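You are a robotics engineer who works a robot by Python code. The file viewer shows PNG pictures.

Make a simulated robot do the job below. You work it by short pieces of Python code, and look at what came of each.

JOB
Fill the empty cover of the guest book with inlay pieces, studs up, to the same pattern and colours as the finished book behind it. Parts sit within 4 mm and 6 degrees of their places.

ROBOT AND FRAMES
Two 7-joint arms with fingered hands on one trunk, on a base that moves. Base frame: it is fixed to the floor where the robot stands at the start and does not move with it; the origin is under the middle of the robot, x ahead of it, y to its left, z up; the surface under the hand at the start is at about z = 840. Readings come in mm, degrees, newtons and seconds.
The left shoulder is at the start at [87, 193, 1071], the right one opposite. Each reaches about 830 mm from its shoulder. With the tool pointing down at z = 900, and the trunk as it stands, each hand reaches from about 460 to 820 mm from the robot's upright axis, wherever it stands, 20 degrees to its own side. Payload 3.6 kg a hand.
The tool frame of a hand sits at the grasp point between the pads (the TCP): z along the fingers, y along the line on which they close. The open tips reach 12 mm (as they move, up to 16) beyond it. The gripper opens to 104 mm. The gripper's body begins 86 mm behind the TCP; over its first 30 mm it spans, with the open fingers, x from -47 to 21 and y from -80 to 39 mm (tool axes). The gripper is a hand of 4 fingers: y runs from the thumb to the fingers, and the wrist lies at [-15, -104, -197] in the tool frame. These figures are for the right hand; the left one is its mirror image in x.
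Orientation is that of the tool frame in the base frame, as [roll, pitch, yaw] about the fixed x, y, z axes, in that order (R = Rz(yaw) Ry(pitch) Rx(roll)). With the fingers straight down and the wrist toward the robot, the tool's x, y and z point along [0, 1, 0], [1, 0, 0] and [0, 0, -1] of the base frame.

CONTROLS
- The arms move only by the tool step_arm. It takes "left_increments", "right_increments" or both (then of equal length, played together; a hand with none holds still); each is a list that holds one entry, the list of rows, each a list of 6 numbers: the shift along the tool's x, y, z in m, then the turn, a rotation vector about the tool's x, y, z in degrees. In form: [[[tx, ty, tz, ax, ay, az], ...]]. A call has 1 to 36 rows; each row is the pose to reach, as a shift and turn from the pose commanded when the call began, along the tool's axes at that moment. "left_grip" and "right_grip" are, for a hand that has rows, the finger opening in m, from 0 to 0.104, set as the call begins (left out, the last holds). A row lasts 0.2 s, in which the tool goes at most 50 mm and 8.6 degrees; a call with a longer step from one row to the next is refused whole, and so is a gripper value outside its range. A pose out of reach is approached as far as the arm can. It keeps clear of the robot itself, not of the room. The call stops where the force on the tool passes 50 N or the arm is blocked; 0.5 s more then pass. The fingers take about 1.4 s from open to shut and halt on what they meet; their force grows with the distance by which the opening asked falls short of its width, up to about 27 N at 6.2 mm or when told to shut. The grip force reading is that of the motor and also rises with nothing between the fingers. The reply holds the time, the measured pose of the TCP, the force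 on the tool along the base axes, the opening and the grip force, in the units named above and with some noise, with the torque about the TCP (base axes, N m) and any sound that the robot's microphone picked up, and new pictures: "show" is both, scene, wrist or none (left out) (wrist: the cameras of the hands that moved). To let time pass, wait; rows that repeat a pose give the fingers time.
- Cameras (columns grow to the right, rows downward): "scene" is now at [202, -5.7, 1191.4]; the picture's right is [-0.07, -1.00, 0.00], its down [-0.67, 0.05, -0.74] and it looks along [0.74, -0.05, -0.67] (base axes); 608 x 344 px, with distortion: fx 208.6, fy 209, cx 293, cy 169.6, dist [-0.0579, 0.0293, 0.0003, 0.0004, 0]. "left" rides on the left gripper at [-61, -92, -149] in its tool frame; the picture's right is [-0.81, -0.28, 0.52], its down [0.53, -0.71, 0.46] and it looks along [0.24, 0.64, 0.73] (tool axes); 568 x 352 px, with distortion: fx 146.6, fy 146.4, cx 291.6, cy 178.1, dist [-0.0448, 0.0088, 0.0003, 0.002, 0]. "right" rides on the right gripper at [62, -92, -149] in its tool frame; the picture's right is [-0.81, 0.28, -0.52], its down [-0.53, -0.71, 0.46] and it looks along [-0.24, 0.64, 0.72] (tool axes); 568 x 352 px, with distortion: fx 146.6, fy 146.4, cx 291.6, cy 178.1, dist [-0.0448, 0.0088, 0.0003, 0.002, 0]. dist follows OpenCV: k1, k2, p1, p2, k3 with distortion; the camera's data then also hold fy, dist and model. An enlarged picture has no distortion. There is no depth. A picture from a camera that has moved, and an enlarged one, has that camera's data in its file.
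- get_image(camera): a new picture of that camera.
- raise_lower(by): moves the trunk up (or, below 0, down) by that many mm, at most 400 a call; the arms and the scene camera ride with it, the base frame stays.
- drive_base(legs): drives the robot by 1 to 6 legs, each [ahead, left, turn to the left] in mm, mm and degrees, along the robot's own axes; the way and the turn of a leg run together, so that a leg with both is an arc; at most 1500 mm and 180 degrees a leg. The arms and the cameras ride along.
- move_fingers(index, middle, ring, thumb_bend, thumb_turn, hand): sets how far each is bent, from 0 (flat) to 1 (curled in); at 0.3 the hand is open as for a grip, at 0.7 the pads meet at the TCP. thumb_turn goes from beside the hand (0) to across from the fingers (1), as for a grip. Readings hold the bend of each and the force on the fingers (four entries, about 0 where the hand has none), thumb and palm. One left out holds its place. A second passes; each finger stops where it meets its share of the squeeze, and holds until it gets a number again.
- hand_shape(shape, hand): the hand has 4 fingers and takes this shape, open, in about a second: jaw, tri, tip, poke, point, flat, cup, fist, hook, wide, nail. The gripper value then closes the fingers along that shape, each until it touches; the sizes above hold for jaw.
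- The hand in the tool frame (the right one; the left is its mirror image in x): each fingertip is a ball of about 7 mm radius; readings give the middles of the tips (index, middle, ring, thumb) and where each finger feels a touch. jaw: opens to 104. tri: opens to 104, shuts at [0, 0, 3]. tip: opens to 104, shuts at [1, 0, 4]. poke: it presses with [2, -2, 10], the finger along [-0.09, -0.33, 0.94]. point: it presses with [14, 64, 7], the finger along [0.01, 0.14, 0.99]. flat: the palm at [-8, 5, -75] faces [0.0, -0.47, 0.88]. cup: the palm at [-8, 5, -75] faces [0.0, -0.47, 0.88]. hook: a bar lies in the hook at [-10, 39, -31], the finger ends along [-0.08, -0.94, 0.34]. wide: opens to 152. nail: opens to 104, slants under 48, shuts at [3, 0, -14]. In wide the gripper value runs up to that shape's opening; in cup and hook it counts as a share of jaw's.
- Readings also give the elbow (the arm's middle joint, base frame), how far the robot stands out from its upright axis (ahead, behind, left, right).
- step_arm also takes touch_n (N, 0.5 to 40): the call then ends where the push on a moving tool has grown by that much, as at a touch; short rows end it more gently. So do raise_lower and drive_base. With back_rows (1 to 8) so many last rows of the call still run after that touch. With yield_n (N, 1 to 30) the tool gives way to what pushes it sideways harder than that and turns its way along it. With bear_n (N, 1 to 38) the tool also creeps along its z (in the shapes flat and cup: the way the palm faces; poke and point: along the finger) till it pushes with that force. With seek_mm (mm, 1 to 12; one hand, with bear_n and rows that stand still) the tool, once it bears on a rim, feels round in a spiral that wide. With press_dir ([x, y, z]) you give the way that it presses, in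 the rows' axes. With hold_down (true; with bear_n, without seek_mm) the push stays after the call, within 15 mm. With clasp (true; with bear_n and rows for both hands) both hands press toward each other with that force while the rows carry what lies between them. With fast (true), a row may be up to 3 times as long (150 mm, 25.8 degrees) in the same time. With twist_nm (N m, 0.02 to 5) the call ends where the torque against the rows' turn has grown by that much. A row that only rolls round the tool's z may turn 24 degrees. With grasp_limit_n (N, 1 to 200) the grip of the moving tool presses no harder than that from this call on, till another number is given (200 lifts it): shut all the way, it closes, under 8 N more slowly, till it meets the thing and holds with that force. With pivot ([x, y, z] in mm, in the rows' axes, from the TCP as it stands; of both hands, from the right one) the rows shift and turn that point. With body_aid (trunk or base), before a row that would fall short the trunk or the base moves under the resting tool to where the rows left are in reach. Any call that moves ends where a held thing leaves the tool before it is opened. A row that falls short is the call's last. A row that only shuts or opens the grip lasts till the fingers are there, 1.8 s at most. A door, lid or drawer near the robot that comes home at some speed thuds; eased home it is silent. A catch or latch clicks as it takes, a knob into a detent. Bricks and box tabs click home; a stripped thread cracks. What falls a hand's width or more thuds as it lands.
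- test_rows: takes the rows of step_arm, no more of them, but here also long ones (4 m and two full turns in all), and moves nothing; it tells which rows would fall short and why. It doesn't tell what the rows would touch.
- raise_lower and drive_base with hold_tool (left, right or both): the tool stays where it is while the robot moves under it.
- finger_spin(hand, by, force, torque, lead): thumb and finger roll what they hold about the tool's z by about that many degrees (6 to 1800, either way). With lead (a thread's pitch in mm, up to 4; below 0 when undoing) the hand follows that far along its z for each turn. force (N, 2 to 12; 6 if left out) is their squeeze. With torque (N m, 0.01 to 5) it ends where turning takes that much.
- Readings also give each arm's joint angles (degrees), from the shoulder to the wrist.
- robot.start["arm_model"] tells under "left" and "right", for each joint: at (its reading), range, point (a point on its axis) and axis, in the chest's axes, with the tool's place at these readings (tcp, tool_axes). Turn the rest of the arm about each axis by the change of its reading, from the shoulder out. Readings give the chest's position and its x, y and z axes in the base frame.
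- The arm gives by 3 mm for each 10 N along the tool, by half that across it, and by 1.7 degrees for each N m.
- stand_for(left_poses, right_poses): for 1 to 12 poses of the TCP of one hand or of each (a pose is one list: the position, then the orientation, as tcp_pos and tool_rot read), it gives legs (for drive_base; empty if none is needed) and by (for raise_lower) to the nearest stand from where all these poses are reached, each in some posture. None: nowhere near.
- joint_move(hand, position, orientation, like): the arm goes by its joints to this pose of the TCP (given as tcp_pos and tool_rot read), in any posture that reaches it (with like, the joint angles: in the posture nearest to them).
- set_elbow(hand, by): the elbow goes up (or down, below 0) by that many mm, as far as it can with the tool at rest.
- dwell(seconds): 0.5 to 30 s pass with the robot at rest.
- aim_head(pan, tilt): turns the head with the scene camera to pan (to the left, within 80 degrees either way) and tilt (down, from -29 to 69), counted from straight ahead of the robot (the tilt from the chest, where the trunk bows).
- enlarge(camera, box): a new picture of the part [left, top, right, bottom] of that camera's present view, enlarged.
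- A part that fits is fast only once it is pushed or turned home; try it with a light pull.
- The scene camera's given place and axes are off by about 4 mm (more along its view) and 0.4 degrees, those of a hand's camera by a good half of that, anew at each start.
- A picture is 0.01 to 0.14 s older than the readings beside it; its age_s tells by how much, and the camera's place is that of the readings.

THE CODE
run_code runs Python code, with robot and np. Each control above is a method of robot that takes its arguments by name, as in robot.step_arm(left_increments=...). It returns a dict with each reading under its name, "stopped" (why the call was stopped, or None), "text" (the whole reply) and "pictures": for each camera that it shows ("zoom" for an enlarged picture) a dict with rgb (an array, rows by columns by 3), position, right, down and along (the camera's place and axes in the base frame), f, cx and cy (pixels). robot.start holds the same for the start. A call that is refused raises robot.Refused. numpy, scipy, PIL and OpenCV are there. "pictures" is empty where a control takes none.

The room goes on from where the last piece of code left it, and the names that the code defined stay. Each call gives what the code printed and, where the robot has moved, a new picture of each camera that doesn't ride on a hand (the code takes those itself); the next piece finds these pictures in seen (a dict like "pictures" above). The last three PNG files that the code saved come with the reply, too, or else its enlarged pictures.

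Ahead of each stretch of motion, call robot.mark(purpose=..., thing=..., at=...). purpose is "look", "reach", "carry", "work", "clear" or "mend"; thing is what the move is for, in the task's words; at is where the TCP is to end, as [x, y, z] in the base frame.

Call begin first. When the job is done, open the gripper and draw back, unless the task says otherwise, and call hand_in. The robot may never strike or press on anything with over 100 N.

Request:
begin()

```text
The code runs in /workdir/runs/start0.
clock: 0.0
left_tcp_pos: [569.6, 186.5, 1173.6]
left_tool_rot: [-180.0, 0.0, 90.1]
left_force: [0.5, -0.1, 0.1]
left_ft_torque: [-0.01, -0.02, -0.01]
left_opening: 103.8
left_gripper_force: 0.1
left_shape: jaw
left_bend: [0.3, 0.3, 0.3, 0.3, 0.97]
left_finger forces: [0.0, 0.0, 0.0, 0.0, 0.1, 0.1]
left_fingertips: [[-6.5, 58.0, 2.8], [10.8, 58.8, 4.0], [28.4, 59.9, 0.3], [0.2, -59.0, 1.8]]
left_joint angles: [135.9, 32.7, -46.1, 84.7, 63.7, -115.2, 37.8]
left_elbow: [351.1, 343.1, 1144.1]
right_tcp_pos: [452.2, -196.8, 1098.6]
right_tool_rot: [179.9, 0.0, 90.0]
right_force: [-0.1, 0.0, -0.6]
right_ft_torque: [0.0, -0.03, -0.02]
right_opening: 103.6
right_gripper_force: 0.0
right_shape: jaw
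right_bend: [0.3, 0.3, 0.3, 0.3, 0.97]
right_finger forces: [0.1, 0.0, 0.0, 0.1, 0.1, 0.0]
right_fingertips: [[6.0, 57.4, 3.2], [-10.9, 58.4, 4.6], [-28.0, 58.7, -0.8], [0.7, -59.1, 1.1]]
right_joint angles: [128.3, 51.4, -45.1, 121.2, -98.8, 115.2, -120.2]
right_elbow: [295.4, -425.0, 1105.4]
trunk travel left (down, up): [-300.0, 236.0]
robot x, y, heading: [-1.6, -0.2, 0.0]
stands out: [646.0, 284.0, 422.0, 500.0]
chest position: [70.3, -0.4, 1082.3]
chest axes: [[0.8266, 0.0, -0.5628], [0.0, 1.0, 0.0], [0.5628, 0.0, 0.8266]]
head pan, tilt: [-3.9, 42.4]
at 0 s; pictures: scene
```

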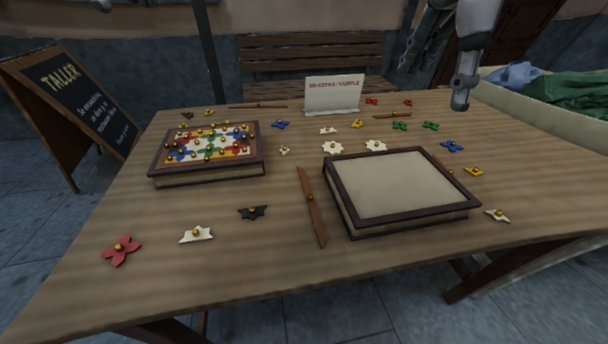

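```python
import numpy as np, cv2
from PIL import Image
print(robot.start.keys())
print(robot.start['text'])
p=robot.start['pictures']
for k in p: print(k,{a:b for a,b in p[k].items() if a!='rgb'})
print(robot.start['arm_model'])
r=robot.enlarge(camera='scene',box=[140,110,280,195])
print(r['text'])
z=r['pictures']['zoom']; print(z['rgb'].shape,{a:b for a,b in z.items() if a!='rgb'})
```

```text
dict_keys(['stopped', 'text', 'clock', 'left_tcp_pos', 'left_tool_rot', 'left_force', 'left_ft_torque', 'left_opening', 'left_gripper_force', 'left_shape', 'left_bend', 'left_finger forces', 'left_fingertips', 'left_joint angles', 'left_elbow', 'right_tcp_pos', 'right_tool_rot', 'right_force', 'right_ft_torque', 'right_opening', 'right_gripper_force', 'right_shape', 'right_bend', 'right_finger forces', 'right_fingertips', 'right_joint angles', 'right_elbow', 'trunk travel left (down, up)', 'robot x, y, heading', 'stands out', 'chest position', 'chest axes', 'head pan, tilt', 'pictures', 'arm_model'])
clock: 0.0
left_tcp_pos: [569.6, 186.5, 1173.6]
left_tool_rot: [-180.0, 0.0, 90.1]
left_force: [0.5, -0.1, 0.1]
left_ft_torque: [-0.01, -0.02, -0.01]
left_opening: 103.8
left_gripper_force: 0.1
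left_shape: jaw
left_bend: [0.3, 0.3, 0.3, 0.3, 0.97]
left_finger forces: [0.0, 0.0, 0.0, 0.0, 0.1, 0.1]
left_fingertips: [[-6.5, 58.0, 2.8], [10.8, 58.8, 4.0], [28.4, 59.9, 0.3], [0.2, -59.0, 1.8]]
left_joint angles: [135.9, 32.7, -46.1, 84.7, 63.7, -115.2, 37.8]
left_elbow: [351.1, 343.1, 1144.1]
right_tcp_pos: [452.2, -196.8, 1098.6]
right_tool_rot: [179.9, 0.0, 90.0]
right_force: [-0.1, 0.0, -0.6]
right_ft_torque: [0.0, -0.03, -0.02]
right_opening: 103.6
right_gripper_force: 0.0
right_shape: jaw
right_bend: [0.3, 0.3, 0.3, 0.3, 0.97]
right_finger forces: [0.1, 0.0, 0.0, 0.1, 0.1, 0.0]
right_fingertips: [[6.0, 57.4, 3.2], [-10.9, 58.4, 4.6], [-28.0, 58.7, -0.8], [0.7, -59.1, 1.1]]
right_joint angles: [128.3, 51.4, -45.1, 121.2, -98.8, 115.2, -120.2]
right_elbow: [295.4, -425.0, 1105.4]
trunk travel left (down, up): [-300.0, 236.0]
robot x, y, heading: [-1.6, -0.2, 0.0]
stands out: [646.0, 284.0, 422.0, 500.0]
chest position: [70.3, -0.4, 1082.3]
chest axes: [[0.8266, 0.0, -0.5628], [0.0, 1.0, 0.0], [0.5628, 0.0, 0.8266]]
head pan, tilt: [-3.9, 42.4]
scene {'position': array([ 202. ,   -5.7, 1191.4]), 'right': array([-0.068 , -0.9977,  0.    ]), 'down': array([-0.6727,  0.0459, -0.7385]), 'along': array([ 0.7368, -0.0502, -0.6742]), 'f': 208.6, 'cx': 293.0, 'cy': 169.6, 'fy': 209.0, 'dist': array([-0.0579,  0.0293,  0.0003,  0.0004,  0.    ]), 'model': 'radial', 'age_s': 0.037}
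right {'position': array([ 361. , -135.6, 1247.3]), 'right': array([ 0.2744, -0.8113,  0.5163]), 'down': array([-0.7135, -0.5317, -0.4562]), 'along': array([ 0.6447, -0.2432, -0.7248]), 'f': 146.6, 'cx': 291.6, 'cy': 178.1, 'fy': 146.4, 'dist': array([-0.0448,  0.0088,  0.0003,  0.002 ,  0.    ]), 'model': 'radial', 'age_s': 0.042}
left {'position': array([ 477.5,  123.6, 1321.7]), 'right': array([-0.2733, -0.8108, -0.5177]), 'down': array([-0.7143,  0.5315, -0.4554]), 'along': array([ 0.6443,  0.2452, -0.7244]), 'f': 146.6, 'cx': 291.6, 'cy': 178.1, 'fy': 146.4, 'dist': array([-0.0448,  0.0088,  0.0003,  0.002 ,  0.    ]), 'model': 'radial', 'age_s': 0.041}
{'left': {'at': [135.85, 32.66, -46.07, 84.68, 63.66, -115.17, 37.8], 'range': [[-66.0, 170.0], [-23.0, 147.0], [-147.0, 147.0], [2.0, 144.0], [-164.0, 164.0], [-115.0, 115.0], [-172.0, 172.0]], 'point': [[20.0, 124.6, 0.0], [20.0, 192.6, 0.0], [74.9, 243.1, 56.5], [196.3, 343.3, 210.7], [198.1, 309.6, 301.3], [164.5, 201.1, 460.8], [216.5, 201.1, 443.1]], 'axis': [[0.0, -1.0, 0.0], [-0.7176, 0.0, 0.6965], [-0.5864, -0.5396, -0.6041], [0.7775, -0.5841, -0.233], [0.1719, 0.5537, -0.8148], [-0.1971, -0.791, -0.5792], [-0.9467, 0.0, 0.3222]], 'slides': [False, False, False, False, False, False, False], 'tcp': [361.7, 186.1, 356.4], 'tool_axes': [[-0.0004, 1.0, -0.0012], [0.8271, 0.001, 0.5621], [0.5621, -0.0008, -0.8271]]}, 'right': {'at': [128.33, 51.43, -45.06, 121.18, -98.81, 115.16, -120.19], 'range': [[-66.0, 170.0], [-23.0, 147.0], [-147.0, 147.0], [2.0, 144.0], [-164.0, 164.0], [-115.0, 115.0], [-172.0, 172.0]], 'point': [[20.0, -124.6, 0.0], [20.0, -192.6, 0.0], [65.8, -265.8, 36.2], [172.5, -423.7, 146.8], [161.0, -364.4, 222.3], [110.7, -211.2, 333.5], [162.8, -211.2, 315.8]], 'axis': [[0.0, -1.0, 0.0], [0.6202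, 0.0, -0.7845], [0.4891, -0.7818, 0.3866], [-0.8722, -0.4404, 0.2127], [-0.2566, 0.7823, 0.5676], [-0.2779, 0.5027, -0.8186], [0.947, 0.0002, -0.3214]], 'slides': [False, False, False, False, False, False, False], 'tcp': [308.1, -196.2, 229.2], 'tool_axes': [[-0.0003, 1.0, -0.0001], [0.8265, 0.0003, 0.5629], [0.5629, 0.0001, -0.8265]]}}
3.97 times; it has an f, cx and cy of its own
(346, 608, 3) {'position': array([ 202. ,   -5.7, 1191.4]), 'right': array([-0.068 , -0.9977,  0.    ]), 'down': array([-0.6727,  0.0459, -0.7385]), 'along': array([ 0.7368, -0.0502, -0.6742]), 'f': 828.1, 'cx': 641.7, 'cy': 242.5, 'age_s': 0.037}
at 0 s; pictures: 002_zoom.png
```

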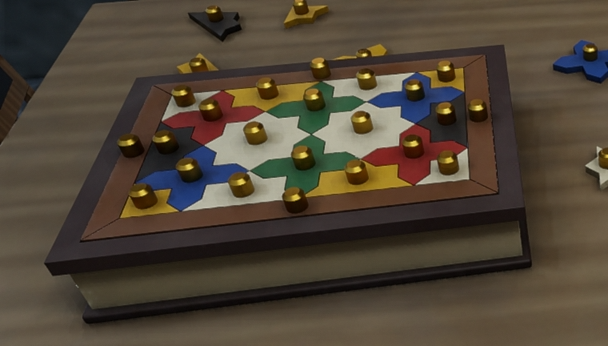

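```python
import pickle
def save(p,name,scale=1):
    im=Image.fromarray(np.asarray(p['rgb']).astype(np.uint8))
    if scale!=1: im=im.resize((int(im.width*scale),int(im.height*scale)),Image.LANCZOS)
    im.save(name)
P={}
for c in ['scene','left','right']:
    P[c]=robot.get_image(camera=c)['pictures'][c]
    save(P[c],c+'0.png',2.5)
```

```text
at 0 s; pictures: scene0.png, left0.png, right0.png
```

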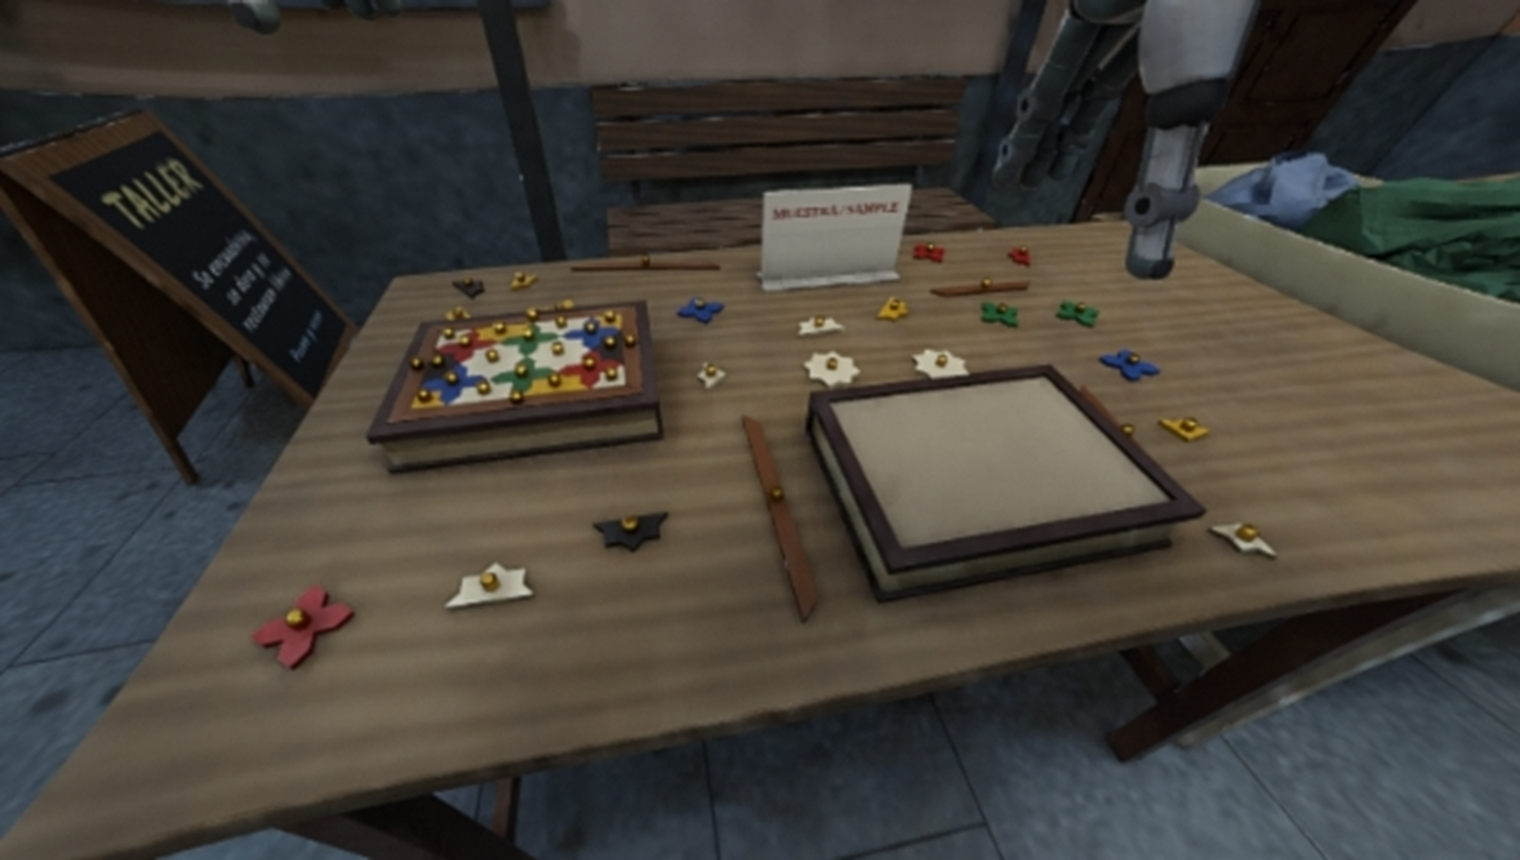

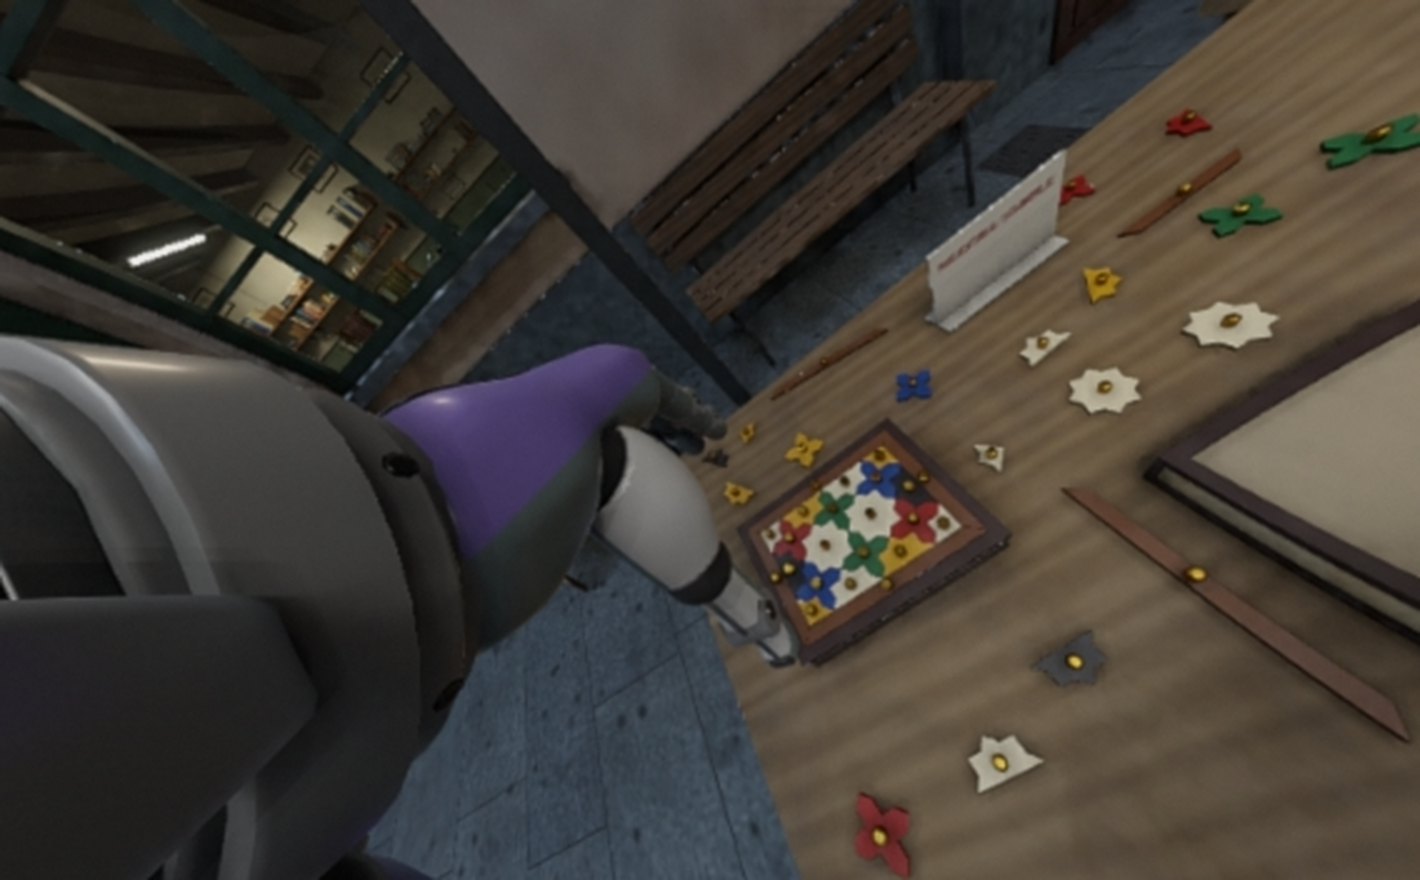

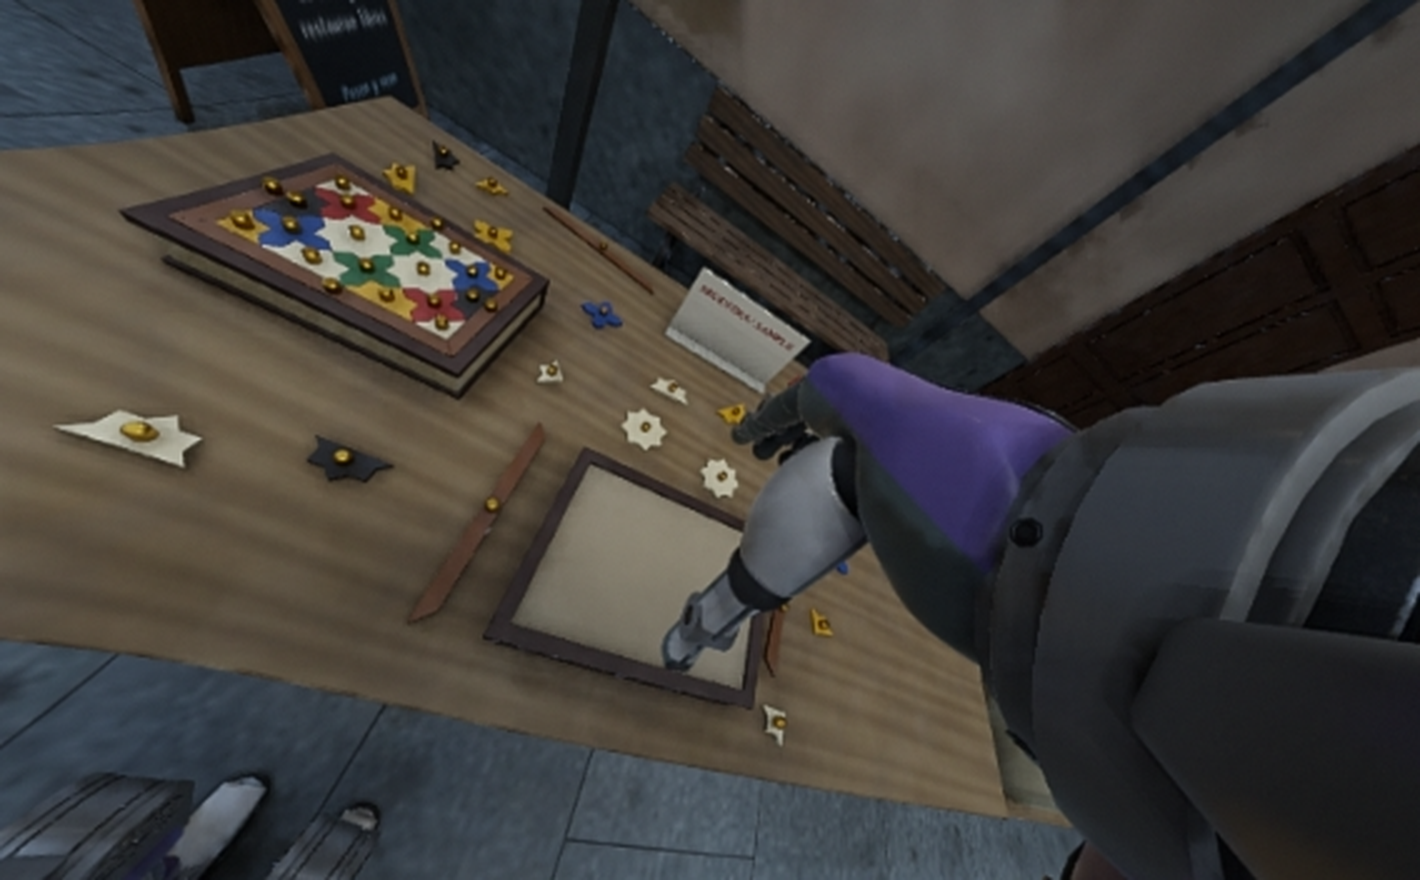

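```python
import time
def proj(p,X):
    X=np.asarray(X,float); d=X-np.asarray(p['position'])
    x=d@np.asarray(p['right']); y=d@np.asarray(p['down']); z=d@np.asarray(p['along'])
    zz=np.where(z>1,z,np.nan)
    x=x/zz;y=y/zz
    if 'dist' in p and p.get('dist') is not None:
        k1,k2,p1,p2,k3=p['dist']; r2=x*x+y*y; f=1+k1*r2+k2*r2**2+k3*r2**3
        x,y=x*f+2*p1*x*y+p2*(r2+2*x*x), y*f+p1*(r2+2*y*y)+2*p2*x*y
    return np.stack([p['f']*x+p['cx'],p.get('fy',p['f'])*y+p['cy']],-1)
def ray(p,uv):
    uv=np.asarray(uv,float).reshape(-1,2)
    if 'dist' in p and p.get('dist') is not None:
        K=np.array([[p['f'],0,p['cx']],[0,p.get('fy',p['f']),p['cy']],[0,0,1]])
        n=cv2.undistortPointsIter(uv.reshape(-1,1,2),K,np.asarray(p['dist'],float),None,None,(3,50,1e-9)).reshape(-1,2)
    else: n=(uv-[p['cx'],p['cy']])/p['f']
    d=n[:,:1]*p['right']+n[:,1:]*p['down']+p['along']
    return d/np.linalg.norm(d,axis=1,keepdims=True)
def onz(p,uv,z):
    d=ray(p,uv); o=np.asarray(p['position'])
    return o+d*((z-o[2])/d[:,2:3])
def tiles(cam,boxes):
    out=[]
    for b in boxes:
        out.append(robot.enlarge(camera=cam,box=[int(v) for v in b])['pictures']['zoom'])
    return out
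def ortho(ps,x0,x1,y0,y1,z,s):
    # image: up = +x, left = +y ; s px per mm
    if isinstance(ps,dict): ps=[ps]
    H=int(round((x1-x0)*s));W=int(round((y1-y0)*s))
    xs=x1-(np.arange(H)+.5)/s; ys=y1-(np.arange(W)+.5)/s
    G=np.stack([np.repeat(xs[:,None],W,1),np.repeat(ys[None],H,0),np.full((H,W),z)],-1)
    acc=np.zeros((H,W,3));wt=np.zeros((H,W))
    for p in ps:
        uv=np.nan_to_num(proj(p,G),nan=-1e4).astype(np.float32)
        h,w=p['rgb'].shape[:2]
        m=np.minimum(np.minimum(uv[...,0],w-1-uv[...,0]),np.minimum(uv[...,1],h-1-uv[...,1]))
        m=np.clip(m,0,40)**2
        if m.max()<=0: continue
        im=cv2.remap(np.asarray(p['rgb']).astype(np.uint8),uv[...,0],uv[...,1],cv2.INTER_CUBIC)
        acc+=im*m[...,None];wt+=m
    return (acc/np.maximum(wt,1e-6)[...,None]).clip(0,255).astype(np.uint8)
def grid(im,x0,x1,y0,y1,s,step=50):
    im=im.copy()
    for x in np.arange(np.ceil(x0/step)*step,x1,step):
        r=int((x1-x)*s); cv2.line(im,(0,r),(12,r),(0,255,255),1); cv2.putText(im,str(int(x)),(14,r+4),0,0.4,(0,255,255),1)
        for y in np.arange(np.ceil(y0/step)*step,y1,step):
            c=int((y1-y)*s); cv2.drawMarker(im,(c,r),(0,255,255),cv2.MARKER_CROSS,5,1)
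    for y in np.arange(np.ceil(y0/step)*step,y1,step):
        c=int((y1-y)*s); cv2.putText(im,str(int(y)),(c-12,12),0,0.4,(0,255,255),1)
    return im
t=time.time()
bx=[[x,y,x+101,y+57] for y in range(80,280,45) for x in range(85,500,85)]
print(len(bx))
TS=tiles('scene',bx)
print(time.time()-t)
im=ortho(TS,330,900,-520,480,844,1.6)
Image.fromarray(grid(im,330,900,-520,480,1.6)).save('os.png')
```

```text
25
18.86885643005371
at 0 s; pictures: os.png
```

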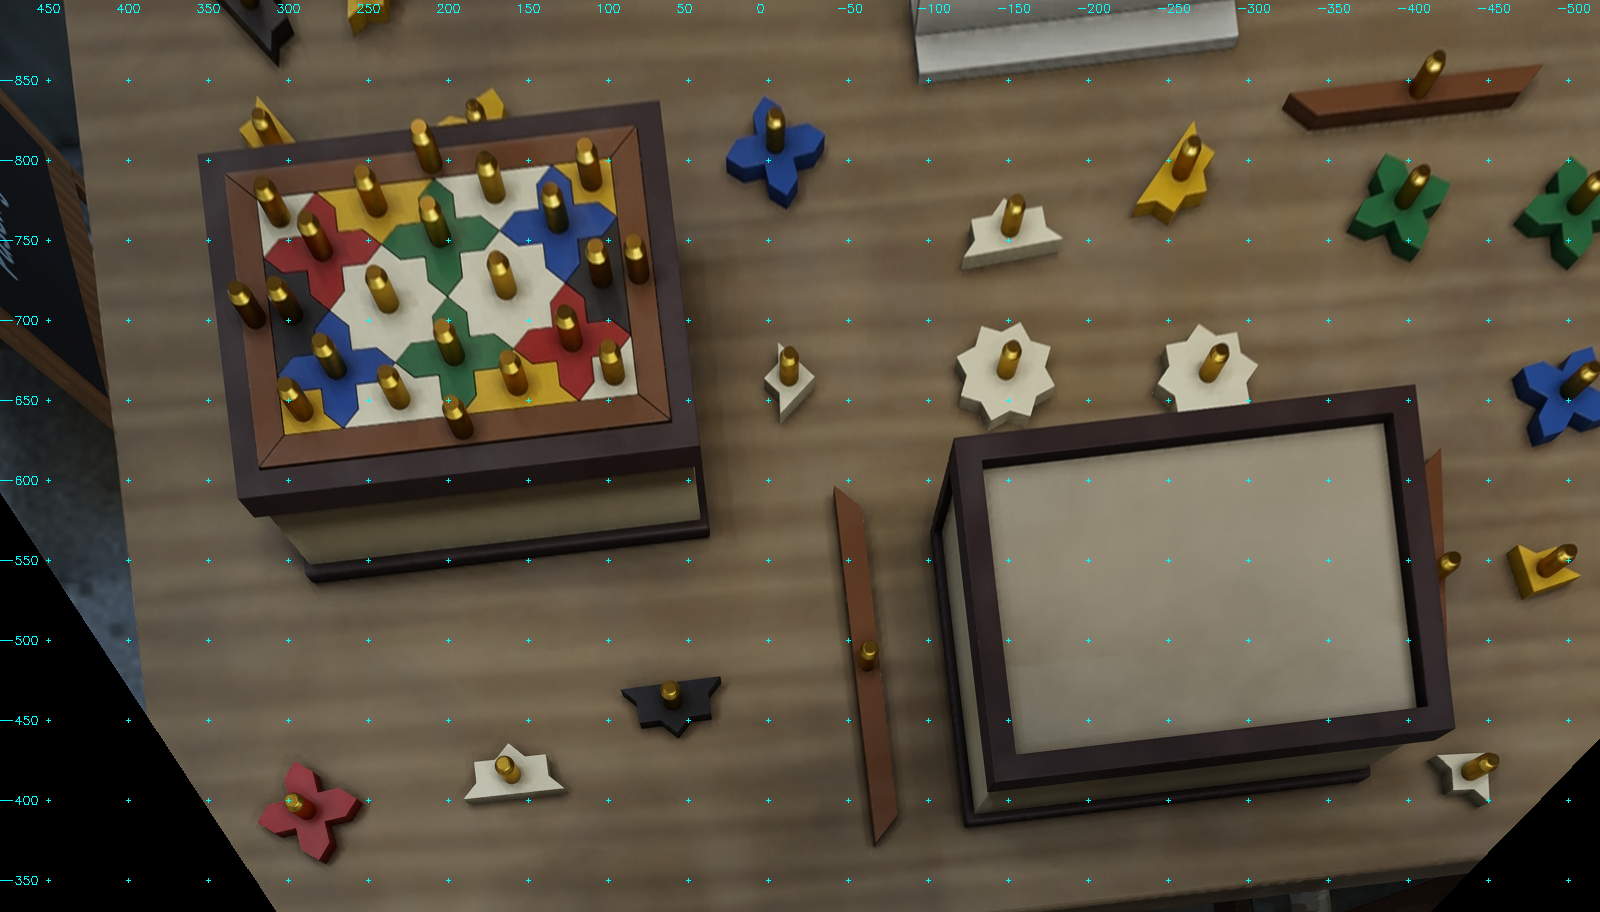

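```python
def cover(cam,region,z=844,bw=95,bh=59,mask=None):
    p=P[cam]; x0,x1,y0,y1=region
    G=np.array([[x,y,z] for x in np.arange(x0,x1,10) for y in np.arange(y0,y1,10)],float)
    uv=proj(p,G); d=(G-p['position']); ok=(d@p['along'])/np.linalg.norm(d,axis=1)>0.33
    uv=uv[ok]; h,w=p['rgb'].shape[:2]
    bs=[]
    for y in list(range(0,h-bh,bh-14))+[h-bh]:
        for x in list(range(0,w-bw,bw-18))+[w-bw]:
            if mask and not mask(x,y): continue
            n=((uv[:,0]>x+8)&(uv[:,0]<x+bw-8)&(uv[:,1]>y+6)&(uv[:,1]<y+bh-6)).sum()
            if n>3: bs.append([x,y,x+bw,y+bh])
    return bs
t=time.time()
TS+=tiles('scene',[[x,y,x+101,y+57] for y in [60] for x in range(130,470,85)]+[[x,y,x+101,y+57] for y in [125,170,215] for x in [490]])
bl=cover('left',(340,1030,-650,420),mask=lambda x,y:x>200); br=cover('right',(340,1030,-650,420),mask=lambda x,y:x<350)
print(len(bl),len(br))
TL=tiles('left',bl);TR=tiles('right',br)
print(time.time()-t)
R0=(300,1080,-720,460)
for n,T in [('os',TS),('ol',TL),('or',TR)]:
    Image.fromarray(grid(ortho(T,*R0,844,1.35),*R0,1.35)).save(n+'.png')
```

```text
37 30
53.8711793422699
at 0 s; pictures: os.png, ol.png, or.png
```

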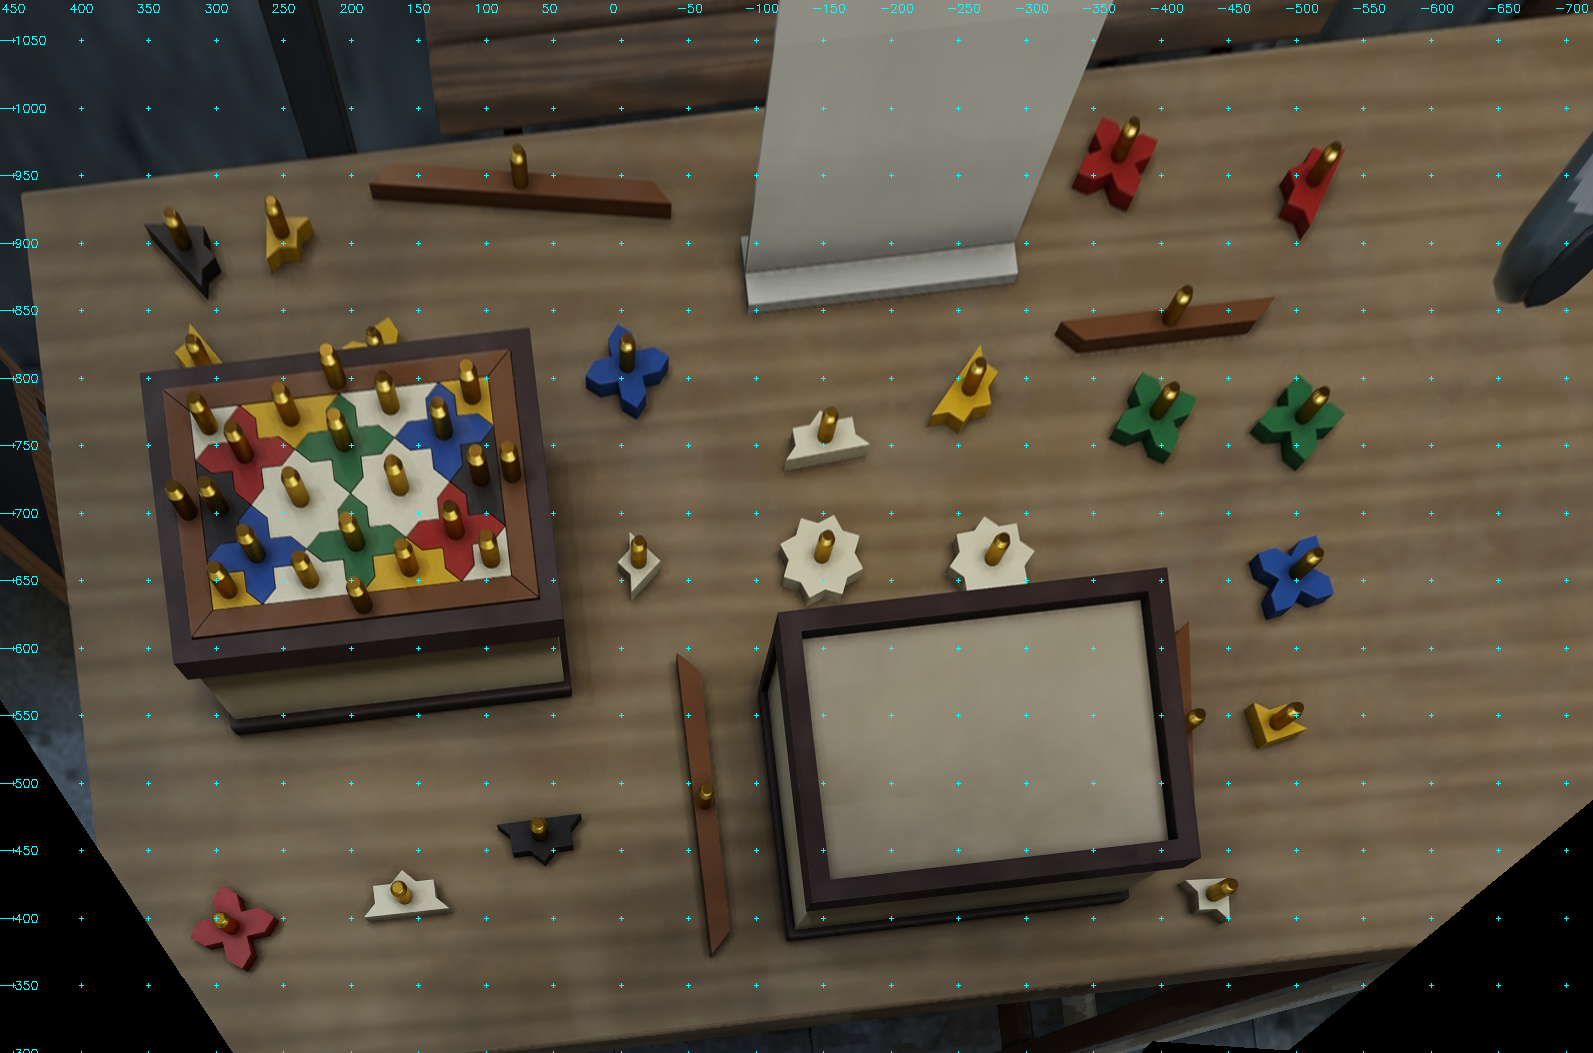

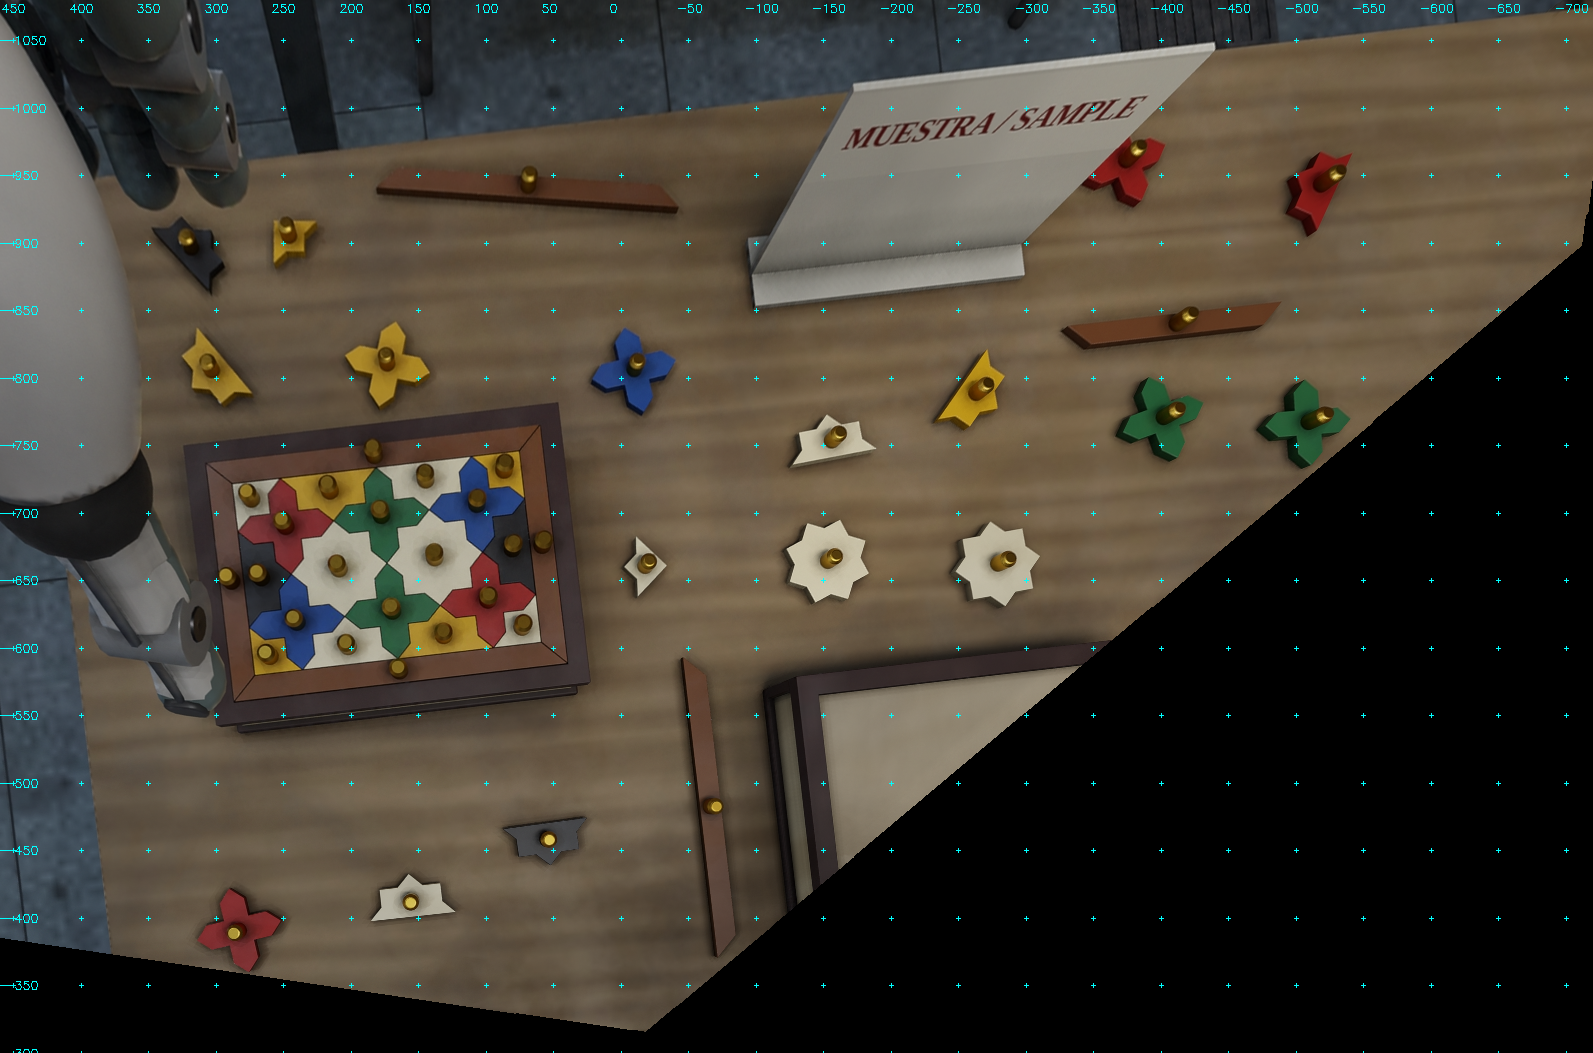

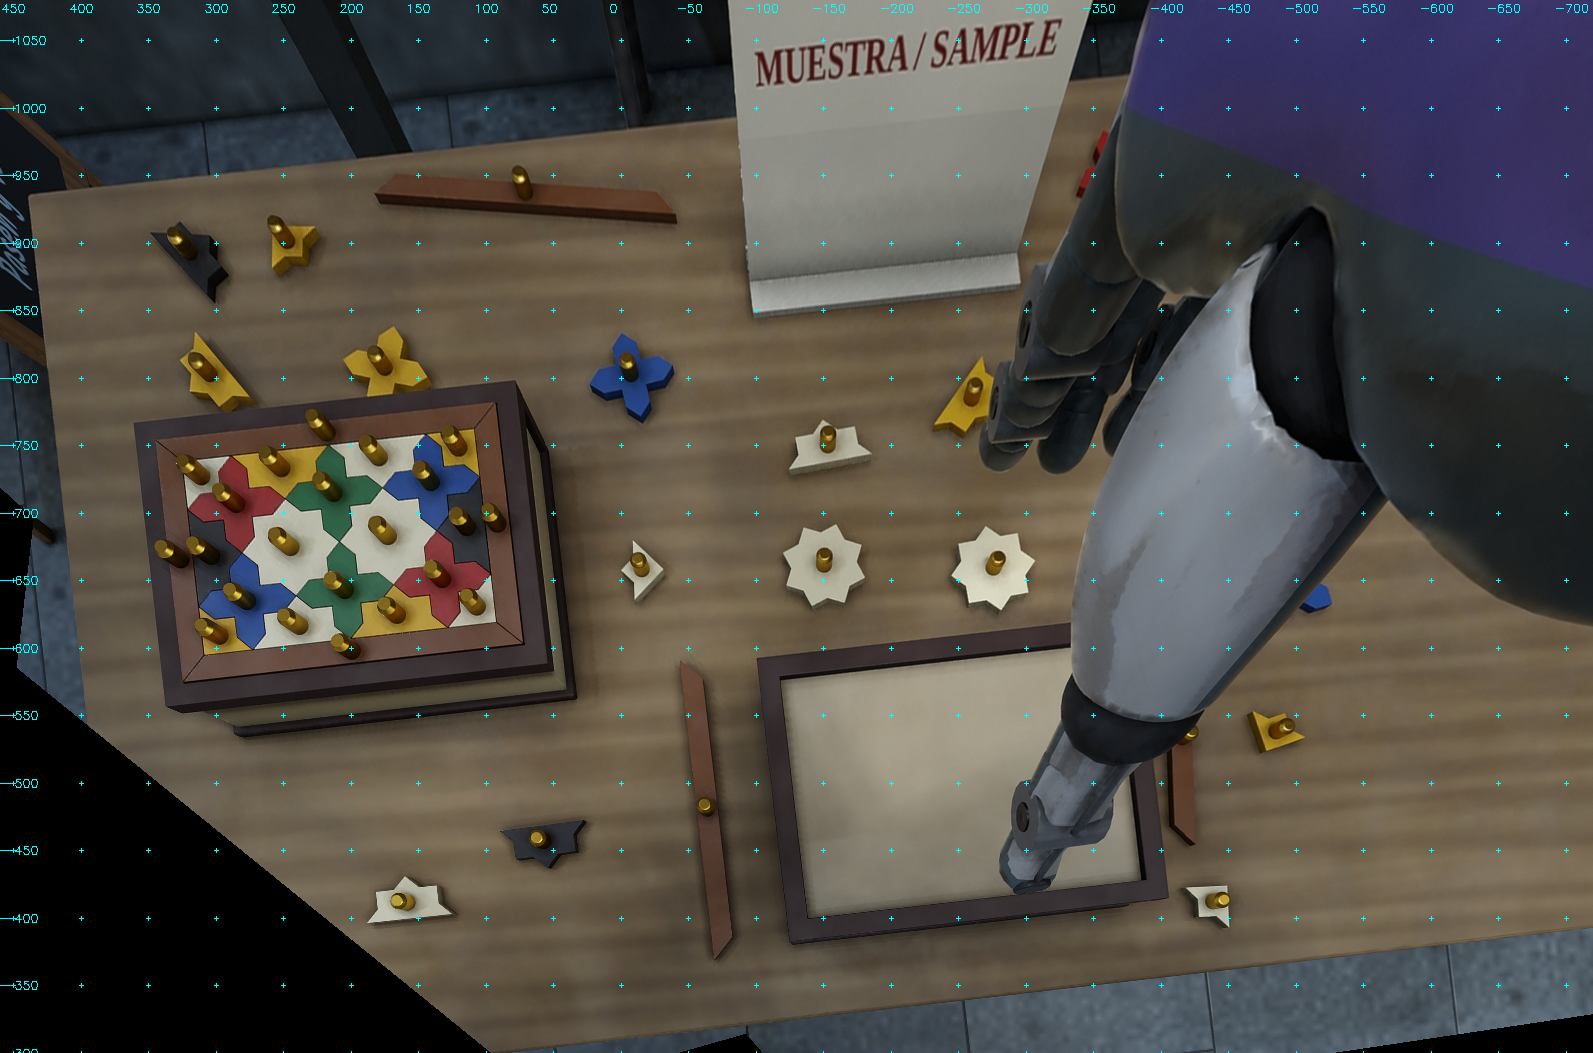

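```python
pickle.dump((TS,TL,TR,P),open('t0.pkl','wb'))
def o2w(c,r,R=R0,s=1.35,z=844): return np.array([R[1]-(r+.5)/s,R[3]-(c+.5)/s,z])
def tri(os_,Xs):
    A=np.zeros((3,3));b=np.zeros(3)
    for o,X in zip(os_,Xs):
        d=(X-o)/np.linalg.norm(X-o);M=np.eye(3)-np.outer(d,d);A+=M;b+=M@o
    X=np.linalg.solve(A,b)
    res=[np.linalg.norm(np.cross(X-o,(Y-o)/np.linalg.norm(Y-o))) for o,Y in zip(os_,Xs)]
    return X,res
O=[P[c]['position'] for c in ['scene','left','right']]
pts={'fb centre':[(351,493),(387,564),(339,541)],'fb FR':[(529,328),(558,403),(515,381)],'fb FL':[(140,374),(184,446),(135,423)],'fb NR':[(562,619),(590,682),(553,668)],
'eb FL':[(778,613),(797,676),(757,659)],'strip':[(677,654),(682,658),(680,661)],'strip2':[(711,955),(717,956),(715,959)],'whalf':[(365,916),(371,920),(368,923)]}
for k,v in pts.items():
    X,res=tri(O,[o2w(*q) for q in v]);print(k,X.round(1),np.round(res,1))
Rb=(530,780,10,330)
Image.fromarray(grid(ortho(TL,*Rb,880,5),*Rb,5)).save('a.png')
Image.fromarray(grid(ortho(TS,*Rb,880,5),*Rb,5)).save('b.png')
```

```text
fb centre [642.5 169.1 892. ] [1.9 1.3 1.4]
fb FR [750.2  55.4 890.3] [2.6 1.9 2.2]
fb FL [722.3 305.6 889.5] [2.1 1.7 1.4]
fb NR [564.1  33.2 888.2] [4.3 1.8 4.3]
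eb FL [ 567.6 -104.   890.6] [2.5 2.1 2.6]
strip [590.6 -43.4 846.9] [2.2 1.4 2.2]
strip2 [370.9 -69.2 845.7] [2.5 1.8 2. ]
whalf [397.5 184.9 848.4] [1.8 1.5 2.1]
at 0 s; pictures: a.png, b.png
```

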